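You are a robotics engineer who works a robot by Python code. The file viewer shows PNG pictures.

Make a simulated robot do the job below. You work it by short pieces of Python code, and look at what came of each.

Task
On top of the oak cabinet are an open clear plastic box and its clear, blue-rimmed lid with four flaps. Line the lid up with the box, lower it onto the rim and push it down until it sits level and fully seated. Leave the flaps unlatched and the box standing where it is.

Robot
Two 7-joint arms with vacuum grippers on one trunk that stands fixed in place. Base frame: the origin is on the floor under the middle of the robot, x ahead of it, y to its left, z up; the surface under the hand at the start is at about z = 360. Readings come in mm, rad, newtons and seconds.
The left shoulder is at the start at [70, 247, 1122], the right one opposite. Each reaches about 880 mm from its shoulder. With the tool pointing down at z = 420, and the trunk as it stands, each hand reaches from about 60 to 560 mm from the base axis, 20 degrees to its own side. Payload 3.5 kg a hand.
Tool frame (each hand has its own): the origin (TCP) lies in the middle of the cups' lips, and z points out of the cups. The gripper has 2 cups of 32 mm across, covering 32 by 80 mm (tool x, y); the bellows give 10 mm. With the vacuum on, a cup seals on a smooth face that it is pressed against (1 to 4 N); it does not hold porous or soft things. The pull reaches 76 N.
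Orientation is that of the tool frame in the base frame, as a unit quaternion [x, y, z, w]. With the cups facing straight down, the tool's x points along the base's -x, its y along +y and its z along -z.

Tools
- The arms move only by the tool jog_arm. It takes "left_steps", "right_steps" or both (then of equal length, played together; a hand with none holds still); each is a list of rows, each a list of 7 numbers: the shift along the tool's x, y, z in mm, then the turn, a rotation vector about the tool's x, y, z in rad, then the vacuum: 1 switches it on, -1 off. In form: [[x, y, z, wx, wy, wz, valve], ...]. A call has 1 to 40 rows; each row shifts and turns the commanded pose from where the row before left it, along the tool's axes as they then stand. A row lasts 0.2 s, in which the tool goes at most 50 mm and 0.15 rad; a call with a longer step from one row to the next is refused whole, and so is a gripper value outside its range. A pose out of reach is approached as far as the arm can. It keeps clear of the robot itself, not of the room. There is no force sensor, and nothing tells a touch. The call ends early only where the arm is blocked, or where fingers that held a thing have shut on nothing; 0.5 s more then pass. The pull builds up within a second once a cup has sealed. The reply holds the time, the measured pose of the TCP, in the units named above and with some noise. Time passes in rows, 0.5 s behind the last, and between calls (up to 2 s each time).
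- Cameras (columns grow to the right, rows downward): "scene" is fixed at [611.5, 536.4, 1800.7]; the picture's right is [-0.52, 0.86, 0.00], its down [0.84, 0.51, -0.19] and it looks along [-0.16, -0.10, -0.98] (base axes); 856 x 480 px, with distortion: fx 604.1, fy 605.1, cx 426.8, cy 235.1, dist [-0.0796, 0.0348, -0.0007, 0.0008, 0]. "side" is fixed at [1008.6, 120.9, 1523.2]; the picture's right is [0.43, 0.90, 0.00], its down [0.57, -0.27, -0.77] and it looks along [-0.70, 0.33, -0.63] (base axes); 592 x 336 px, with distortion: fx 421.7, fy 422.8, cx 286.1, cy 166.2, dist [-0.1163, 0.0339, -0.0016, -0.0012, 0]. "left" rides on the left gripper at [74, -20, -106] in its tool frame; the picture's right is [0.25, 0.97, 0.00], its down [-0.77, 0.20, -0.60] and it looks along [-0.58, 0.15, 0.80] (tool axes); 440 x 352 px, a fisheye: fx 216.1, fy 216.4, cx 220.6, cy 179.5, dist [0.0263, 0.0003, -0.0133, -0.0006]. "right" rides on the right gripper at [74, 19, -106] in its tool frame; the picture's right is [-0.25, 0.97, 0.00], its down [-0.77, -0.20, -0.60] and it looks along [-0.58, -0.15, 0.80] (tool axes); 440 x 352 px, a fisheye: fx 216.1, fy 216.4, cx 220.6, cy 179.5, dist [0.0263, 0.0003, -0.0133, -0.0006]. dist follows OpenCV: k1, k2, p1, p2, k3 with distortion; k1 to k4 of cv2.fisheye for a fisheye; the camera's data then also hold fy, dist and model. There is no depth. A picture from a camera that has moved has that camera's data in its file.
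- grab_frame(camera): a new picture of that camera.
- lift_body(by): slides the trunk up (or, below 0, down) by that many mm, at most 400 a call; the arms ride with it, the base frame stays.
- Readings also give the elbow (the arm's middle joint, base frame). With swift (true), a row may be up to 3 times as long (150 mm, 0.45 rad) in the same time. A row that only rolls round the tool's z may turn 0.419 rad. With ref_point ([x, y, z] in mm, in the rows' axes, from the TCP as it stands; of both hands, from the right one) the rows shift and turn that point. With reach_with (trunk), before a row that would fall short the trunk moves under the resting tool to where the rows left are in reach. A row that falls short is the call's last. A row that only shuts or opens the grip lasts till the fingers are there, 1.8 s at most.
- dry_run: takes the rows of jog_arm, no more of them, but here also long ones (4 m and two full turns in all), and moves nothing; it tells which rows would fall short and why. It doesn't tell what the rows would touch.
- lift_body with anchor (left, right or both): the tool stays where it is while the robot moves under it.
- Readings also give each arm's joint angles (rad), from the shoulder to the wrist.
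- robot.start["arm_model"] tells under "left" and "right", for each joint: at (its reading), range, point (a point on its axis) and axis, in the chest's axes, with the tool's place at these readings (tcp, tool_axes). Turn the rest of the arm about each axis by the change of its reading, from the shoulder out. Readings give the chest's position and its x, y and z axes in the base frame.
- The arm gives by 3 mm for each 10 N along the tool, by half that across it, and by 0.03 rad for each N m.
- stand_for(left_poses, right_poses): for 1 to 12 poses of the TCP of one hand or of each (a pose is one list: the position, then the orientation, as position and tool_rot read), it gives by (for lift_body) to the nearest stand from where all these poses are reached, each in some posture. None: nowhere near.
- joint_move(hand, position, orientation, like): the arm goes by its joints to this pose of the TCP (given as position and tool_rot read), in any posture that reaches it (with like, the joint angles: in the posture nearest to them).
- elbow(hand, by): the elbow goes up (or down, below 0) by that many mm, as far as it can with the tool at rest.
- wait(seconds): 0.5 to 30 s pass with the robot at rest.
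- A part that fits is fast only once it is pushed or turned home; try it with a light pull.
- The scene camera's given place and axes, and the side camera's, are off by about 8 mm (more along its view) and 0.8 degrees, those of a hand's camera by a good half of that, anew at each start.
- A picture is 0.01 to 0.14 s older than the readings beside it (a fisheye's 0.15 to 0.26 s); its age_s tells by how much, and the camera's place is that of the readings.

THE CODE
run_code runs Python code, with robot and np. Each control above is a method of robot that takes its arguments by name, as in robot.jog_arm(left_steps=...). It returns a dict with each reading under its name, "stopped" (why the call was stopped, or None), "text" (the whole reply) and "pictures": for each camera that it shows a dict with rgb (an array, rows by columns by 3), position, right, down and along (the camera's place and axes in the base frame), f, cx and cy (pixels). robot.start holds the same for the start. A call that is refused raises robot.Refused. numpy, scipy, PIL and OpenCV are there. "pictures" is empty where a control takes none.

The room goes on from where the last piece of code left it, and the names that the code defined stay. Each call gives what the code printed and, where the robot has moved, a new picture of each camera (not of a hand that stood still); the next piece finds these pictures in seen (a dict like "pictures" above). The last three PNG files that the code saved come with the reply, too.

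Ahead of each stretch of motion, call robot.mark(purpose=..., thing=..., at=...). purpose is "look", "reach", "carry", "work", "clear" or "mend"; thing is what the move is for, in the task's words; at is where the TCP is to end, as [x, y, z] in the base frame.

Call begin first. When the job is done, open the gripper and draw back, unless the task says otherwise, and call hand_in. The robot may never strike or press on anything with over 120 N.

Request:
begin()

```text
The code runs in /workdir/runs/start0.
time: 0.0
left_position: [408.2, 485.5, 1169.9]
left_tool_rot: [0.0, 1.0, 0.0, 0.0]
left_joint angles: [2.749, -0.066, -1.04, 1.749, -0.874, -1.08, -0.187]
left_elbow: [225.4, 250.4, 1448.2]
right_position: [493.9, 94.6, 1082.1]
right_tool_rot: [0.0, 1.0, 0.001, 0.0]
right_joint angles: [2.342, -0.248, 1.138, 1.236, 1.223, -0.908, -0.093]
right_elbow: [320.5, -128.2, 1349.7]
trunk travel left (down, up): [-618.0, 222.0]
chest position: [2.1, 0.5, 1122.6]
chest axes: [[1.0, 0.0004, -0.0001], [-0.0004, 1.0, -0.0002], [0.0001, 0.0002, 1.0]]
at 0 s; pictures: scene, right, left, side
```

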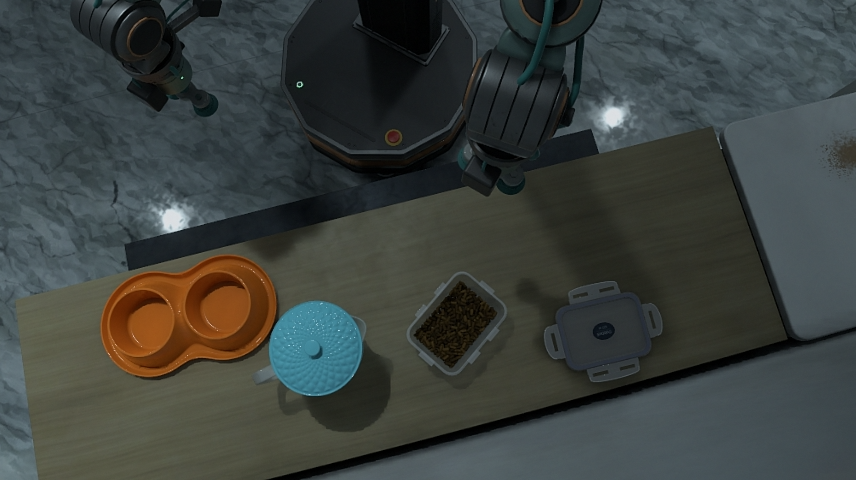

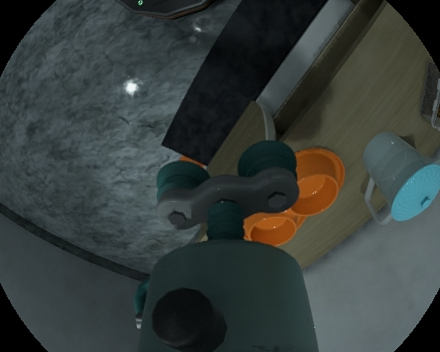

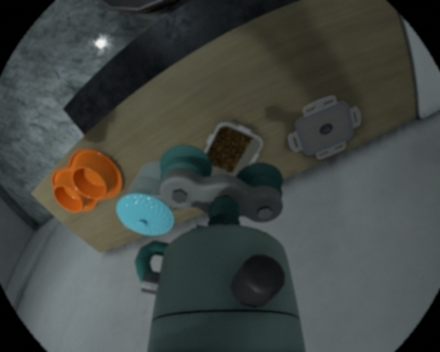

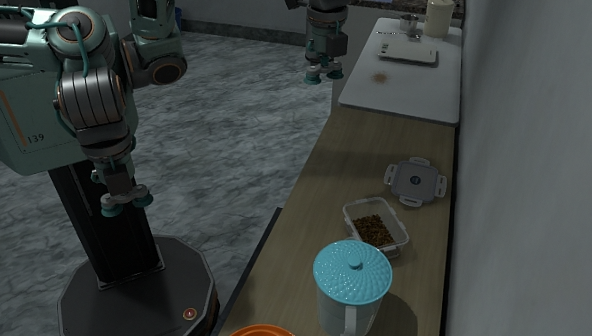

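```python
import cv2, json
from PIL import Image
S=robot.start
print(S.keys())
P=S['pictures']
for k,v in P.items():
    print(k,{a:b for a,b in v.items() if a!='rgb'})
print(S['arm_model'])
def crop(pic,x0,y0,x1,y1,s,name,gam=0.7):
    im=pic['rgb'][y0:y1,x0:x1]
    im=cv2.resize(im,None,fx=s,fy=s,interpolation=cv2.INTER_CUBIC)
    im=(255*(im/255.)**gam).astype(np.uint8)
    Image.fromarray(im).save(name)
crop(P['scene'],390,255,680,400,5,'a.png')
crop(P['side'],320,140,470,270,7,'b.png')
crop(P['left'],190,80,380,200,6,'c.png')
```

```text
dict_keys(['stopped', 'text', 'time', 'left_position', 'left_tool_rot', 'left_joint angles', 'left_elbow', 'right_position', 'right_tool_rot', 'right_joint angles', 'right_elbow', 'trunk travel left (down, up)', 'chest position', 'chest axes', 'pictures', 'arm_model'])
scene {'position': array([ 611.5,  536.4, 1800.7]), 'right': array([-0.5175,  0.8557,  0.    ]), 'down': array([ 0.8407,  0.5085, -0.1864]), 'along': array([-0.1595, -0.0964, -0.9825]), 'f': 604.1, 'cx': 426.8, 'cy': 235.1, 'fy': 605.1, 'dist': array([-0.0796,  0.0348, -0.0007,  0.0008,  0.    ]), 'model': 'radial', 'age_s': 0.024}
right {'position': array([ 419.2,  114.8, 1187.6]), 'right': array([0.2524, 0.9676, 0.0012]), 'down': array([ 0.7711, -0.2019,  0.6038]), 'along': array([ 0.5845, -0.1514, -0.7972]), 'f': 216.1, 'cx': 220.6, 'cy': 179.5, 'fy': 216.4, 'dist': array([ 0.0263,  0.0003, -0.0133, -0.0006]), 'model': 'fisheye', 'age_s': 0.2}
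left {'position': array([ 335.4,  467. , 1277.9]), 'right': array([-2.535e-01,  9.673e-01,  9.000e-04]), 'down': array([0.7714, 0.2016, 0.6036]), 'along': array([ 0.5836,  0.1537, -0.7974]), 'f': 216.1, 'cx': 220.6, 'cy': 179.5, 'fy': 216.4, 'dist': array([ 0.0263,  0.0003, -0.0133, -0.0006]), 'model': 'fisheye', 'age_s': 0.181}
side {'position': array([1008.6,  120.9, 1523.2]), 'right': array([0.4291, 0.9033, 0.    ]), 'down': array([ 0.5716, -0.2715, -0.7743]), 'along': array([-0.6994,  0.3323, -0.6328]), 'f': 421.7, 'cx': 286.1, 'cy': 166.2, 'fy': 422.8, 'dist': array([-0.1163,  0.0339, -0.0016, -0.0012,  0.    ]), 'model': 'radial', 'age_s': 0.034}
{'left': {'at': [2.74854, -0.0658, -1.04074, 1.74847, -0.87424, -1.08036, -0.18658], 'range': [[-1.15192, 2.96706], [-0.40143, 2.56563], [-2.56563, 2.56563], [0.03491, 2.51327], [-1.46608, 1.46608], [-2.00713, 2.00713], [-3.00197, 3.00197]], 'point': [[69.9, 174.0, 0.1], [69.9, 246.5, 0.1], [110.8, 239.4, 98.9], [221.5, 249.7, 325.0], [341.8, 472.4, 275.2], [409.2, 485.2, 238.6], [409.2, 485.2, 183.6]], 'axis': [[0.0, -1.0, -0.0002], [-0.9238, -0.0001, 0.3829], [-0.3821, 0.0659, -0.9218], [-0.7843, 0.5045, 0.3612], [0.4625, 0.0874, 0.8823], [0.1859, -0.9826, -0.0001], [-0.0003, -0.0002, 1.0]], 'slides': [False, False, False, False, False, False, False], 'tcp': [409.2, 485.2, 48.6], 'tool_axes': [[-1.0, -0.0004, -0.0003], [-0.0004, 1.0, 0.0002], [0.0003, 0.0002, -1.0]]}, 'right': {'at': [2.34241, -0.24836, 1.13795, 1.23587, 1.22417, -0.90809, -0.09303], 'range': [[-1.15192, 2.96706], [-0.40143, 2.56563], [-2.56563, 2.56563], [0.03491, 2.51327], [-1.46608, 1.46608], [-2.00713, 2.00713], [-3.00197, 3.00197]], 'point': [[69.9, -174.4, 0.1], [69.9, -246.9, 0.0], [144.3, -220.6, 72.5], [322.2, -131.8, 227.4], [431.8, 99.9, 198.5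], [492.7, 94.3, 150.7], [492.8, 94.3, 95.7]], 'axis': [[0.0, -1.0, -0.0002], [0.6973, 0.0001, -0.7167], [0.6948, 0.2456, 0.676], [-0.7069, 0.4065, 0.5788], [-0.6126, 0.0572, -0.7883], [-0.0924, -0.9957, -0.0005], [0.0001, 0.0005, -1.0]], 'slides': [False, False, False, False, False, False, False], 'tcp': [492.8, 94.3, -39.3], 'tool_axes': [[-1.0, -0.0004, -0.0001], [-0.0004, 1.0, 0.0005], [0.0001, 0.0005, -1.0]]}}
at 0 s; pictures: a.png, b.png, c.png
```

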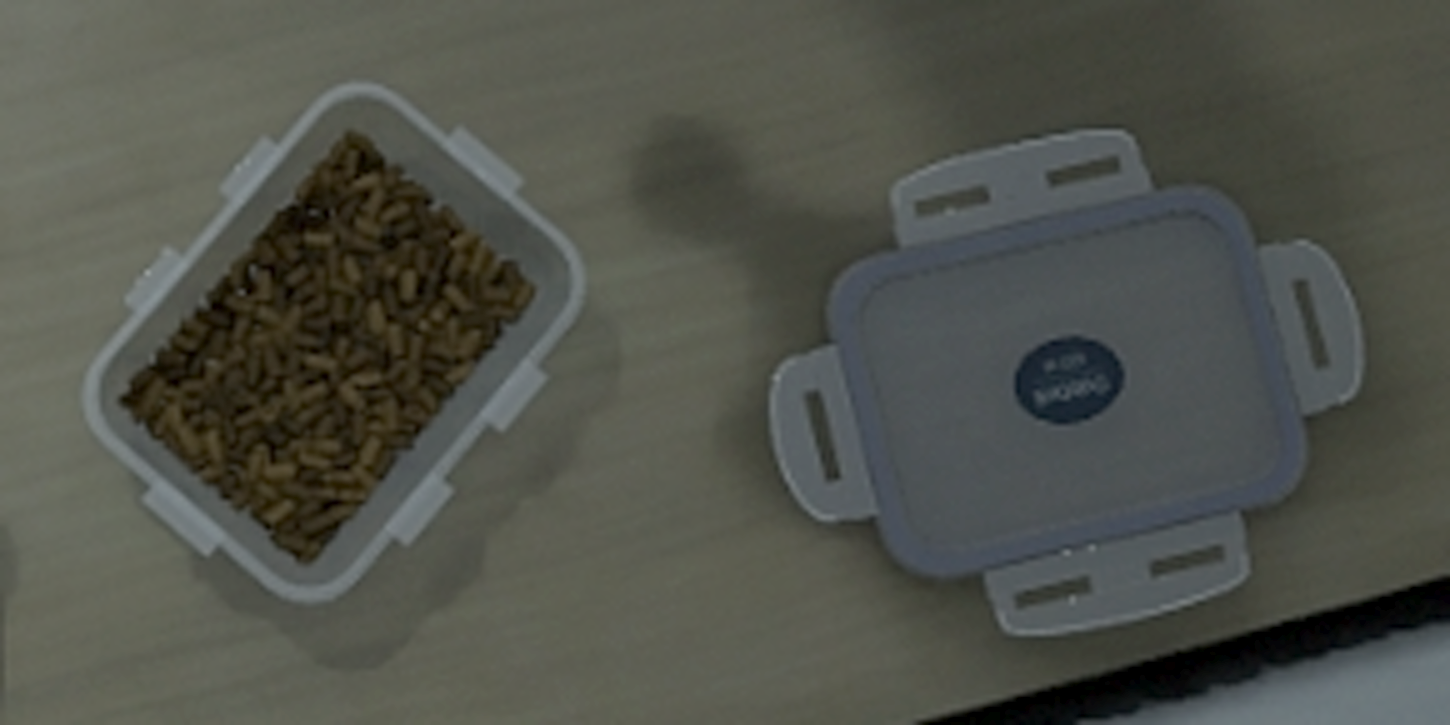

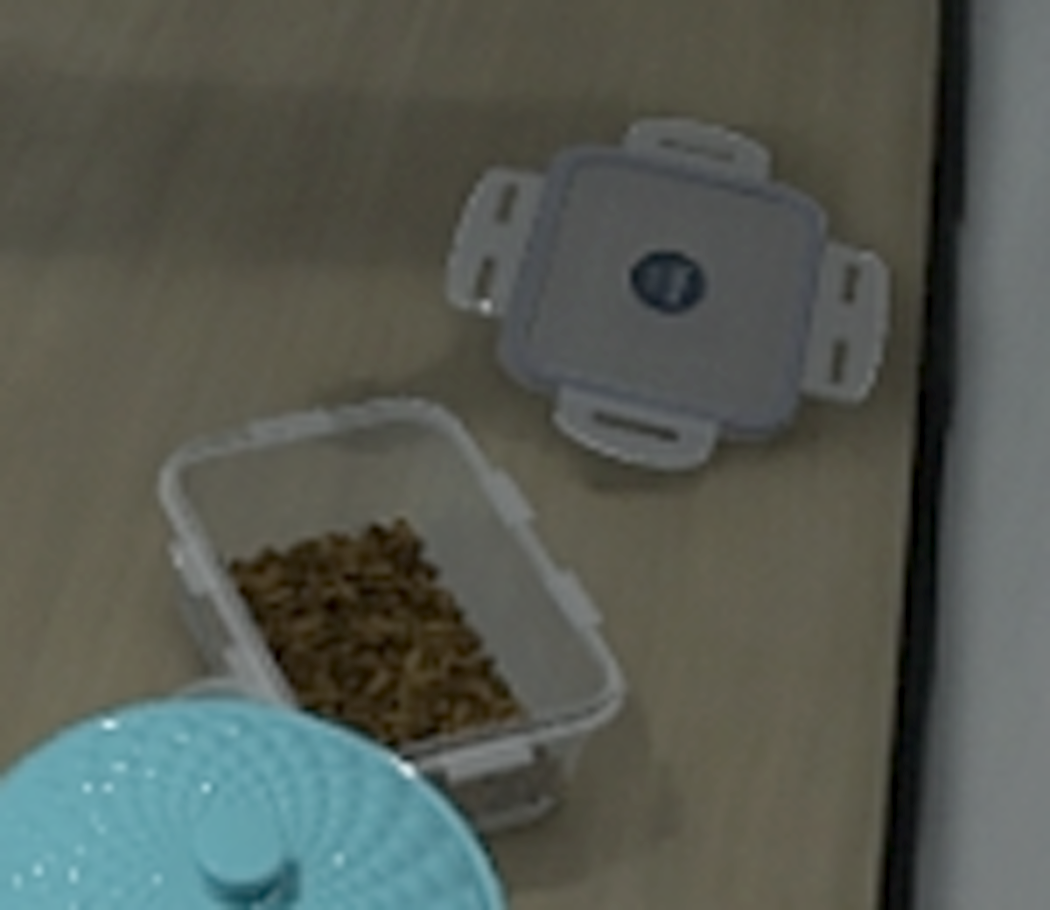

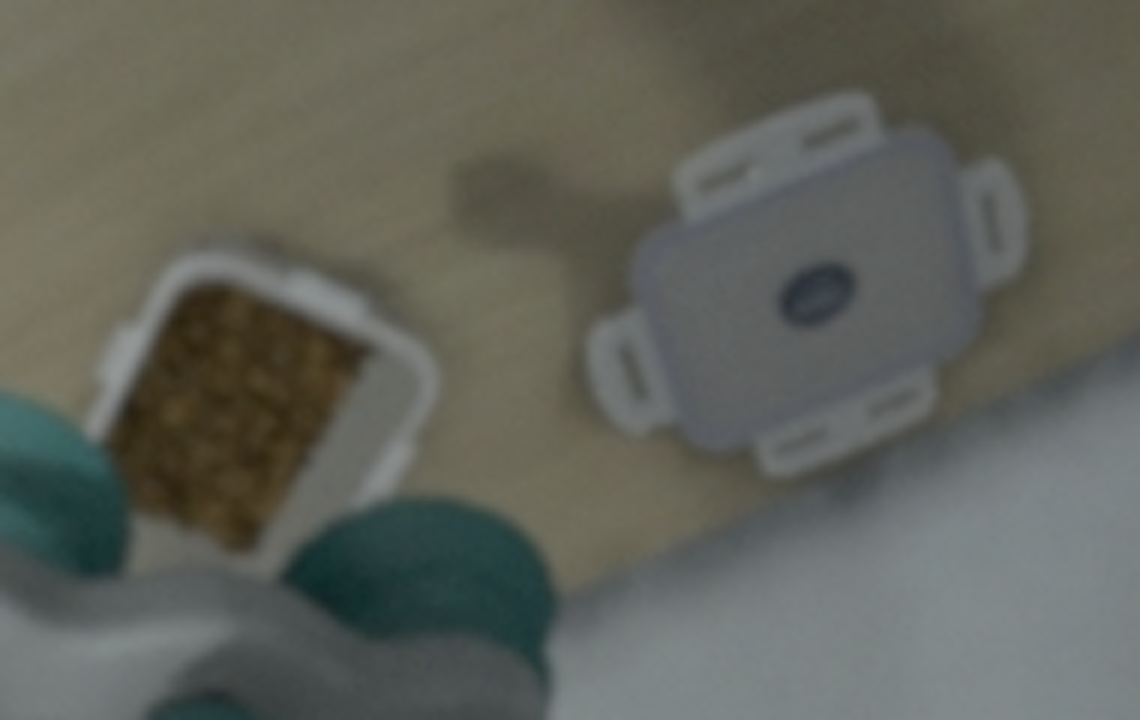

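```python
from scipy.spatial.transform import Rotation as Rot
from scipy.optimize import least_squares
def avg(cam,n=12):
    fr=[robot.grab_frame(camera=cam) for i in range(n)]
    ps=[f['pictures'][cam] for f in fr]
    p=dict(ps[-1]); p['rgbf']=np.mean([q['rgb'].astype(float) for q in ps],0); p['rgb']=np.clip(p['rgbf']+.5,0,255).astype(np.uint8)
    for k in ['position','right','down','along']:
        p[k]=np.mean([q[k] for q in ps],0)
    p['reads']=[{k:v for k,v in f.items() if k not in('pictures',)} for f in fr]
    return p
A0={c:avg(c) for c in ['scene','side','left','right']}
print(A0['left']['reads'][-1])
def Rc(p):
    R=np.array([p['right'],p['down'],p['along']],float)
    u,s,vt=np.linalg.svd(R); return u@vt
def K(p): return np.array([[p['f'],0,p['cx']],[0,p['fy'],p['cy']],[0,0,1.]])
def projc(p,Xc):
    Xc=np.atleast_2d(Xc)
    d=np.array(p['dist'],float)
    if p['model']=='fisheye':
        r=np.hypot(Xc[:,0],Xc[:,1])+1e-12; th=np.arctan2(r,Xc[:,2])
        td=th*(1+d[0]*th**2+d[1]*th**4+d[2]*th**6+d[3]*th**8)
        x=Xc[:,0]/r*td; y=Xc[:,1]/r*td
    else:
        a=Xc[:,0]/Xc[:,2]; b=Xc[:,1]/Xc[:,2]; r2=a*a+b*b
        k=1+d[0]*r2+d[1]*r2**2+d[4]*r2**3
        x=a*k+2*d[2]*a*b+d[3]*(r2+2*a*a); y=b*k+d[2]*(r2+2*b*b)+2*d[3]*a*b
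    return np.c_[p['f']*x+p['cx'],p['fy']*y+p['cy']]
def proj(p,X):
    X=np.atleast_2d(X).astype(float)
    return projc(p,(X-p['position'])@Rc(p).T)
def ray(p,uv):
    uv=np.atleast_2d(np.array(uv,float)).reshape(-1,1,2)
    if p['model']=='fisheye': n=cv2.fisheye.undistortPoints(uv,K(p),np.array(p['dist'],float))
    else: n=cv2.undistortPointsIter(uv,K(p),np.array(p['dist'],float),None,None,(3,50,1e-10))
    n=n.reshape(-1,2); d=np.c_[n,np.ones(len(n))]@Rc(p)
    return d/np.linalg.norm(d,axis=1)[:,None]
def onz(p,uv,z):
    d=ray(p,uv); t=(z-p['position'][2])/d[:,2]
    return p['position']+d*t[:,None]
def tri(obs):
    M=np.zeros((3,3));b=np.zeros(3)
    for p,uv in obs:
        d=ray(p,uv)[0]; Q=np.eye(3)-np.outer(d,d); M+=Q; b+=Q@p['position']
    X=np.linalg.solve(M,b)
    return X,[np.round(proj(p,X)[0]-np.array(uv),1) for p,uv in obs]
fa=lambda x,y:(390+(x+.5)/5-.5,255+(y+.5)/5-.5)
fb=lambda x,y:(320+(x+.5)/7-.5,140+(y+.5)/7-.5)
fc=lambda x,y:(190+(x+.5)/6-.5,80+(y+.5)/6-.5)
sc,sd,lf=A0['scene'],A0['side'],A0['left']
print('label',tri([(sc,fa(1069,380)),(sd,fb(668,283)),(lf,fc(817,295))]))
print('label',tri([(sc,fa(1069,380)),(sd,fb(668,283))]))
print('label',tri([(sc,fa(1069,380)),(lf,fc(817,295))]))
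print('tab',tri([(sc,fa(487,163)),(sd,fb(285,425)),(lf,fc(325,293))]))
print('tab',tri([(sc,fa(182,520)),(sd,fb(490,760))]))
crop(sc,390,255,680,400,5,'a.png')
crop(sd,320,140,470,270,7,'b.png')
crop(lf,190,80,380,200,6,'c.png')
```

```text
{'stopped': None, 'text': 'taken', 'taken': ''}
label (array([444.20195233, 752.34917056, 841.94070275]), [array([-5. , -1.9]), array([ 3. , -0.4]), array([ 1.5, -1.6])])
label (array([436.57819265, 759.15527329, 830.55926648]), [array([-1. , -3.6]), array([2.3, 0.5])])
label (array([446.44190845, 756.73178558, 840.06481778]), [array([-3.6,  0.8]), array([ 2.2, -0.6])])
tab (array([484.53396065, 557.09123024, 887.93393444]), [array([-5.2, -3.3]), array([ 3.4, -0.1]), array([ 2. , -1.4])])
tab (array([619.19627385, 537.97304956, 879.89291196]), [array([-1. , -4.1]), array([3.1, 0.8])])
at 0 s; pictures: a.png, b.png, c.png
```

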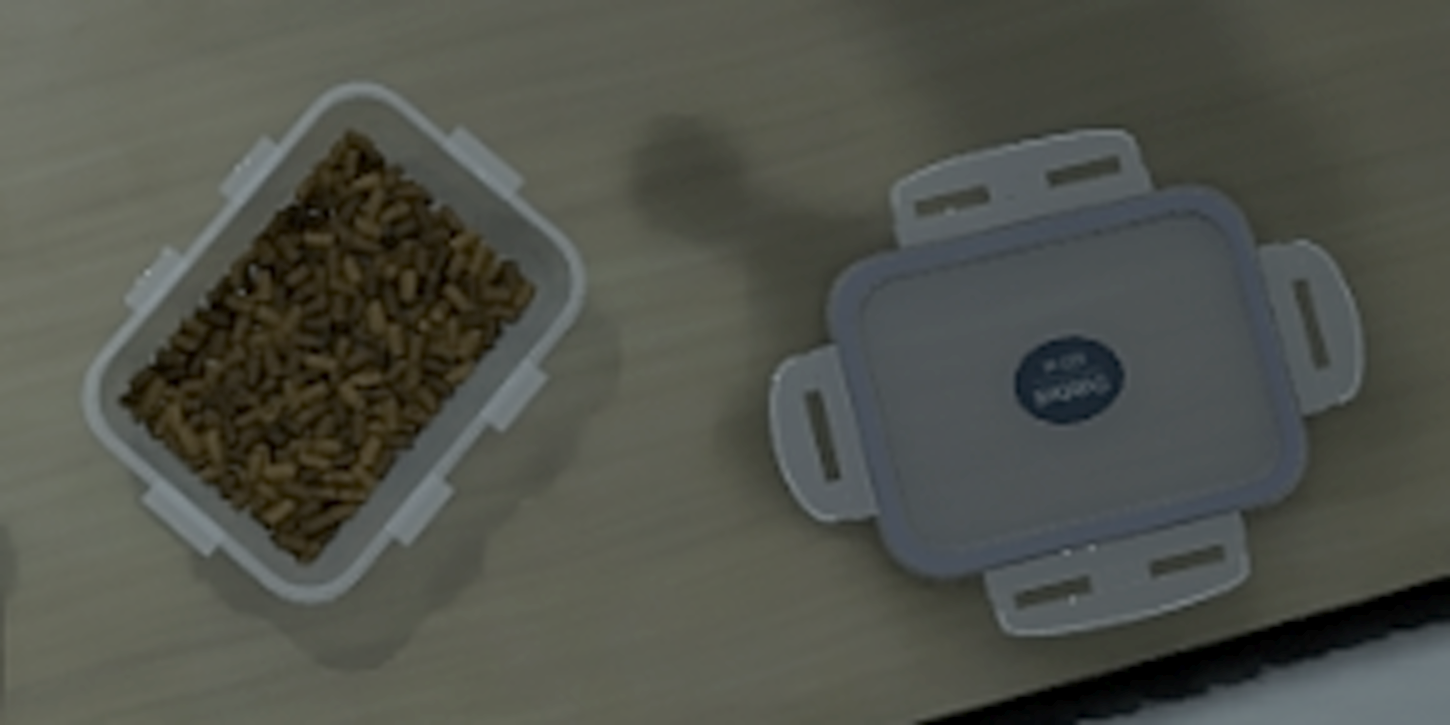

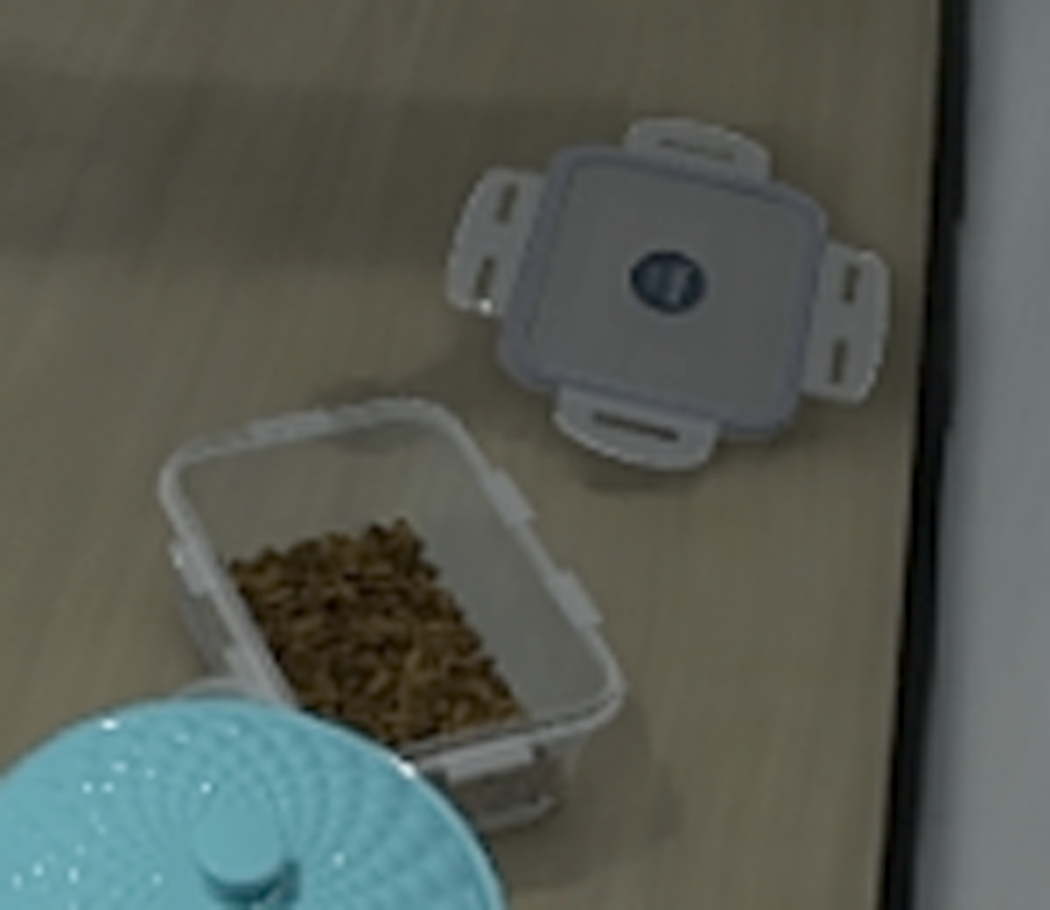

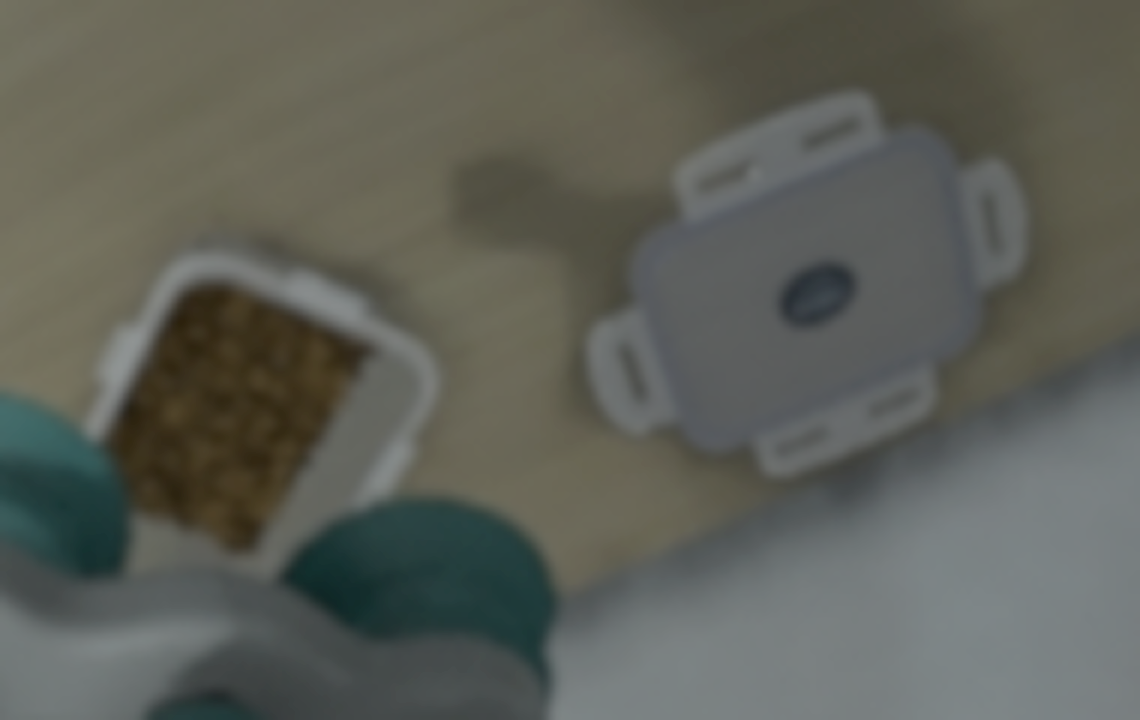

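```python
crop(sc,0,0,856,480,2,'a.png',0.6)
crop(sd,0,0,592,336,3,'b.png',0.6)
im=np.hstack([A0['left']['rgb'],A0['right']['rgb']])
crop({'rgb':im},0,0,880,352,2,'c.png',0.6)
for h in ['left','right']:
    t=np.array(S[h+'_position'])
    for c in ['scene','side',h]:
        print(h,c,proj(A0[c],[t+[0,-24,0],t+[0,24,0]]).round(1).tolist())
```

```text
left scene [[464.4, 151.3], [502.5, 173.3]]
left side [[313.8, 76.1], [336.7, 71.0]]
left left [[180.7, 162.6], [256.4, 178.8]]
right scene [[166.8, 79.3], [196.2, 96.8]]
right side [[109.3, 206.7], [140.8, 197.5]]
right right [[182.3, 184.0], [258.3, 167.9]]
at 0 s; pictures: a.png, b.png, c.png
```

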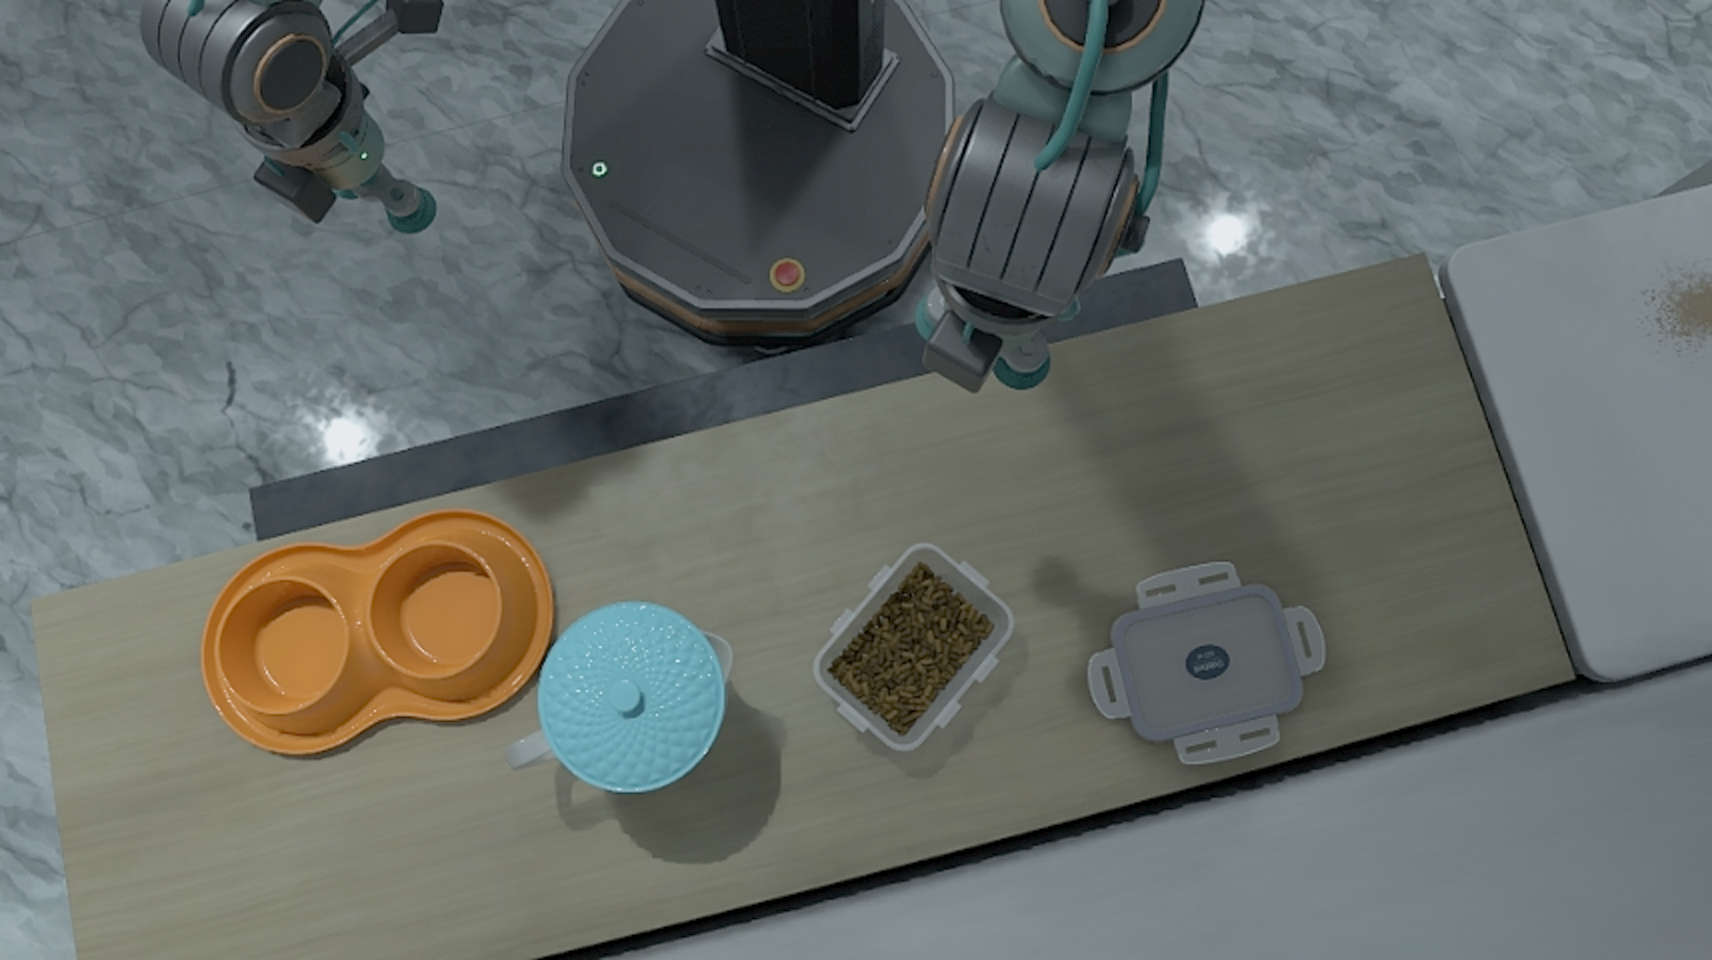

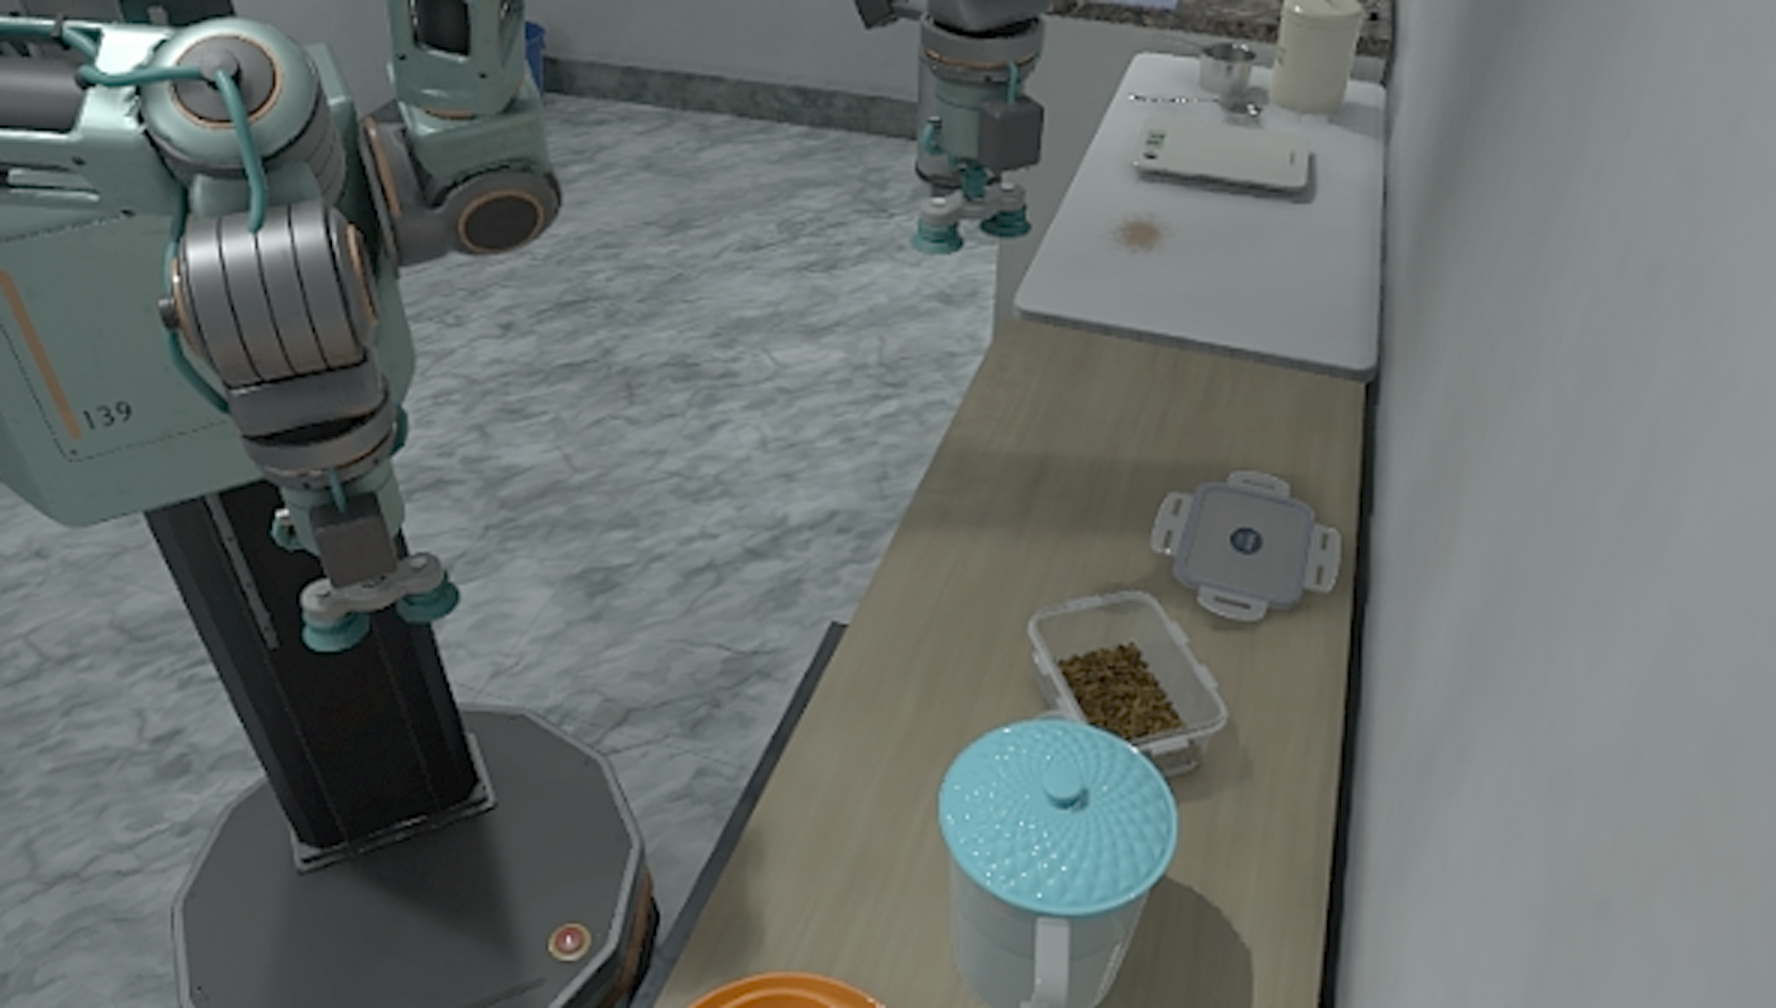

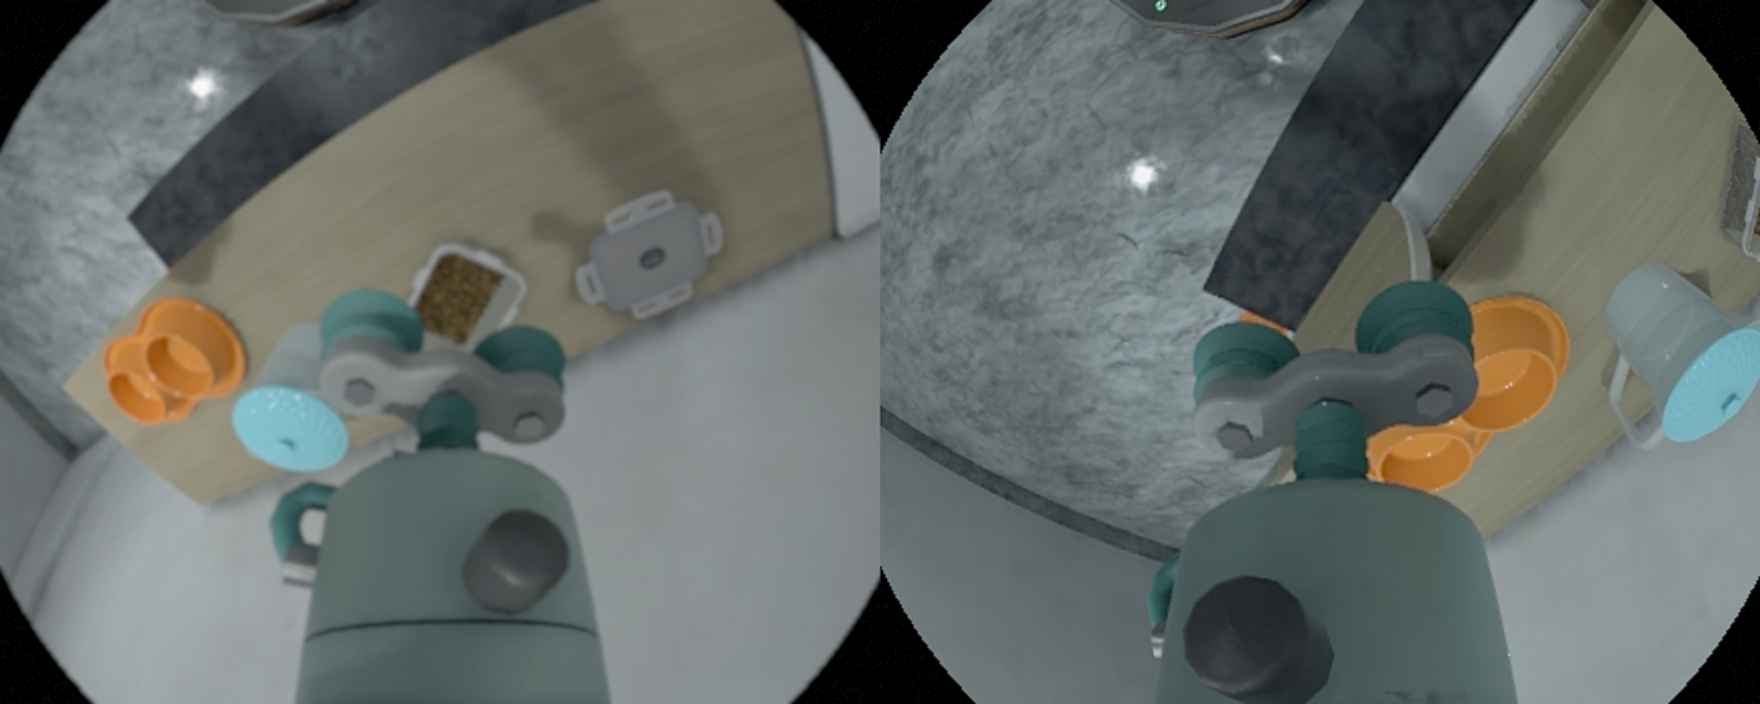

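```python
def view(pic,x0,y0,x1,y1,s,curves=(),gam=0.6,grid=True,pts=(),stretch=False):
    src=pic.get('rgbf',pic['rgb']).astype(np.float32)[y0:y1,x0:x1]
    im=np.clip(cv2.resize(src,None,fx=s,fy=s,interpolation=cv2.INTER_CUBIC),0,255)
    if stretch:
        lo,hi=np.percentile(im,[0.5,99.7]); im=np.clip((im-lo)/(hi-lo),0,1)*255
    im=np.ascontiguousarray((255*(im/255.)**gam).astype(np.uint8))
    T=lambda uv:((np.atleast_2d(uv)-[x0,y0]+.5)*s-.5)
    for c in curves:
        col=(255,0,0)
        if isinstance(c,tuple): c,col=c
        cv2.polylines(im,[np.round(T(c)*16).astype(np.int32)],False,col,1,cv2.LINE_AA,4)
    for q in pts:
        u=T(q)[0]; cv2.circle(im,(int(round(u[0])),int(round(u[1]))),1,(255,255,0),-1)
    if grid:
        st=10 if s>=4 else 20 if s>=2.5 else 50
        for x in range((x0//st+1)*st,x1,st):
            u=int(T([x,y0])[0,0]); cv2.line(im,(u,0),(u,6),(255,255,0),1); cv2.putText(im,str(x),(u-12,18),0,0.38,(255,255,0),1)
        for y in range((y0//st+1)*st,y1,st):
            v=int(T([x0,y])[0,1]); cv2.line(im,(0,v),(6,v),(255,255,0),1); cv2.putText(im,str(y),(8,v+4),0,0.38,(255,255,0),1)
    return im
def save(n,*ims):
    H=max(i.shape[0] for i in ims)
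    Image.fromarray(np.hstack([np.pad(i,((0,H-i.shape[0]),(0,4),(0,0))) for i in ims])).save(n)
def pose(r,h='left'): return np.array(r[h+'_position'],float),Rot.from_quat(r[h+'_tool_rot']).as_matrix()
th=np.linspace(0,2*np.pi,73)
def cupc(t,R,sg,r=16,z=0): return t+np.c_[r*np.cos(th),sg*24+r*np.sin(th),z+0*th]@R.T
def cups(p,h,r): 
    t,R=pose(r,h); return [proj(p,cupc(t,R,s)) for s in(-1,1)]
save('a.png',view(sc,445,130,535,205,8,cups(sc,'left',S)),view(sc,150,60,230,130,8,cups(sc,'right',S)))
save('b.png',view(sd,295,50,355,95,12,cups(sd,'left',S)),view(sd,95,175,160,225,12,cups(sd,'right',S)))
save('c.png',view(lf,145,125,300,240,5,cups(lf,'left',S)),view(A0['right'],145,125,310,240,5,cups(A0['right'],'right',S)))
for i in range(4):
    q=robot.grab_frame(camera='left')['pictures']['left']; print(q['position'],q['right'],q['along'])
```

```text
[ 335.4  467.  1277.9] [-2.535e-01  9.673e-01  9.000e-04] [ 0.5836  0.1537 -0.7974]
[ 335.4  467.  1277.9] [-2.535e-01  9.673e-01  9.000e-04] [ 0.5836  0.1537 -0.7974]
[ 335.4  467.  1277.9] [-2.535e-01  9.673e-01  9.000e-04] [ 0.5836  0.1537 -0.7974]
[ 335.4  467.  1277.9] [-2.535e-01  9.673e-01  9.000e-04] [ 0.5836  0.1537 -0.7974]
at 0 s; pictures: a.png, b.png, c.png
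```

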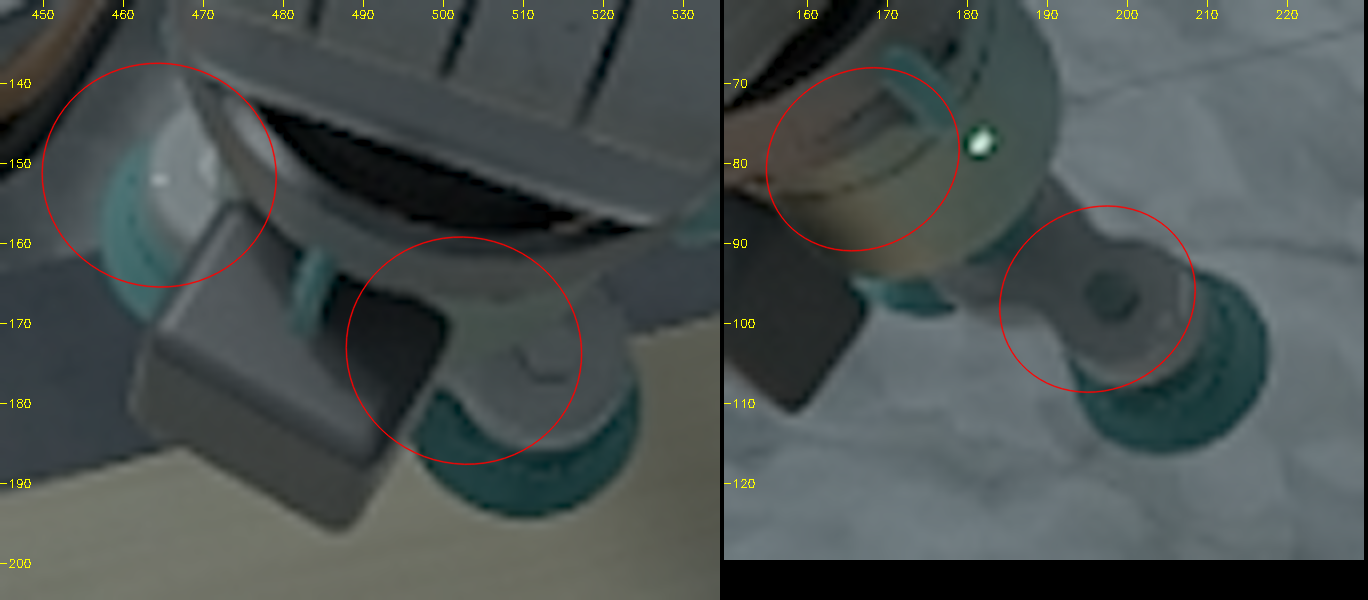

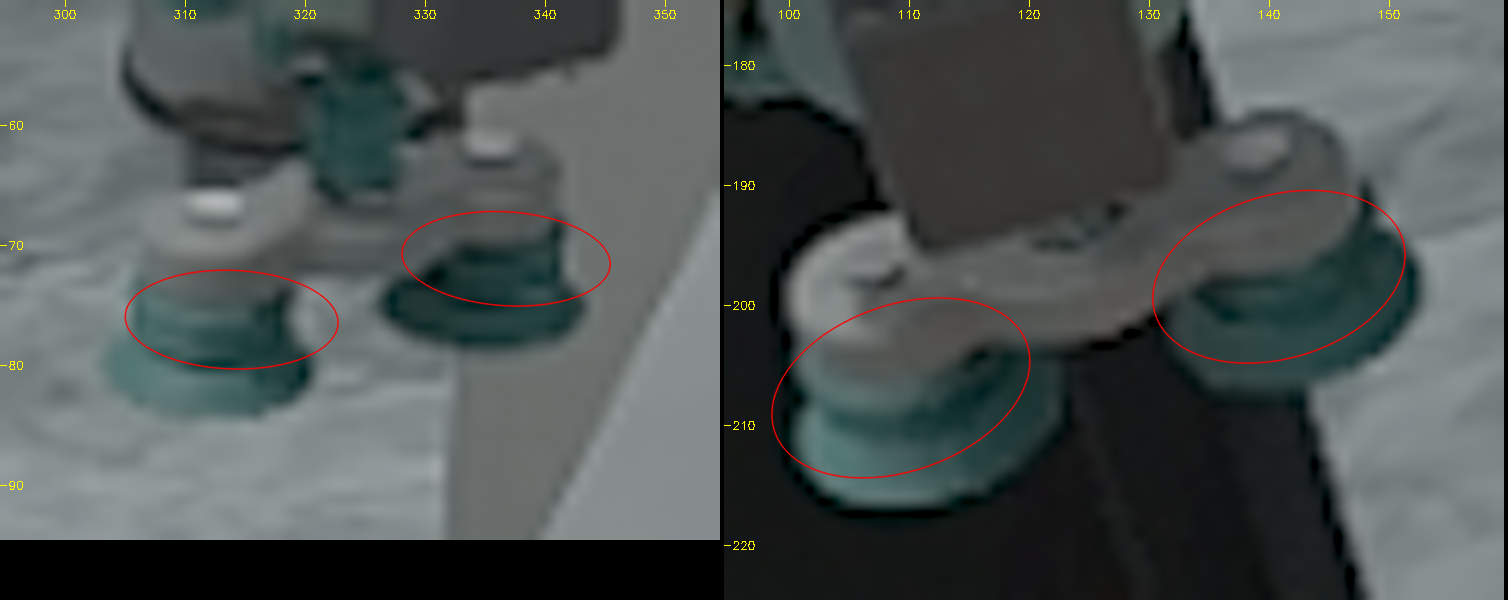

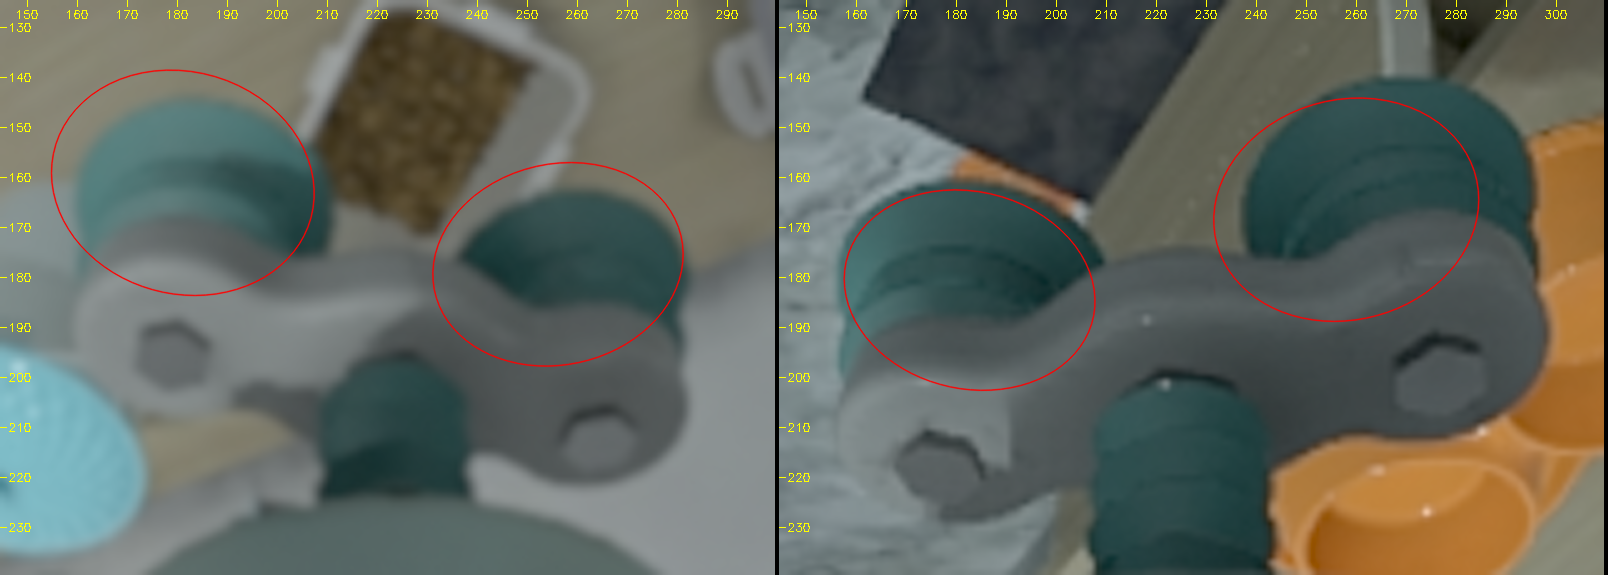

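```python
rt=A0['right']
def tile(p,u,v,h=12,s=12,**k):
    H,W=p['rgb'].shape[:2]
    x0=int(min(max(u-h,0),W-2*h)); y0=int(min(max(v-h,0),H-2*h))
    return view(p,x0,y0,x0+2*h,y0+2*h,s,pts=[(u,v)],stretch=True,gam=0.8,**k)
def sheet(n,tl,cols=5):
    while len(tl)%cols: tl.append(np.zeros_like(tl[0]))
    Image.fromarray(np.vstack([np.hstack([np.pad(t,((2,2),(2,2),(0,0))) for t in tl[i:i+cols]]) for i in range(0,len(tl),cols)])).save(n)
L=[(sc,16,299),(lf,31.5,193),(sc,124.5,244),(lf,64,108),(rt,161.5,144.5),
   (sc,591,129),(sd,277.5,207),(sc,299.3,84.3),(rt,140,2.3),(sc,393,136),
   (sd,189.5,312.5),(sc,312.3,347.5),(sd,354,259.5),(lf,143,223),(rt,427,203)]
sheet('a.png',[tile(*l) for l in L])
save('b.png',view(sc,535,272,672,390,8,stretch=True,gam=0.8))
save('c.png',view(sd,378,150,453,212,10,stretch=True,gam=0.8),view(lf,282,90,368,165,10,stretch=True,gam=0.8))
```

```text
at 0 s; pictures: a.png, b.png, c.png
```

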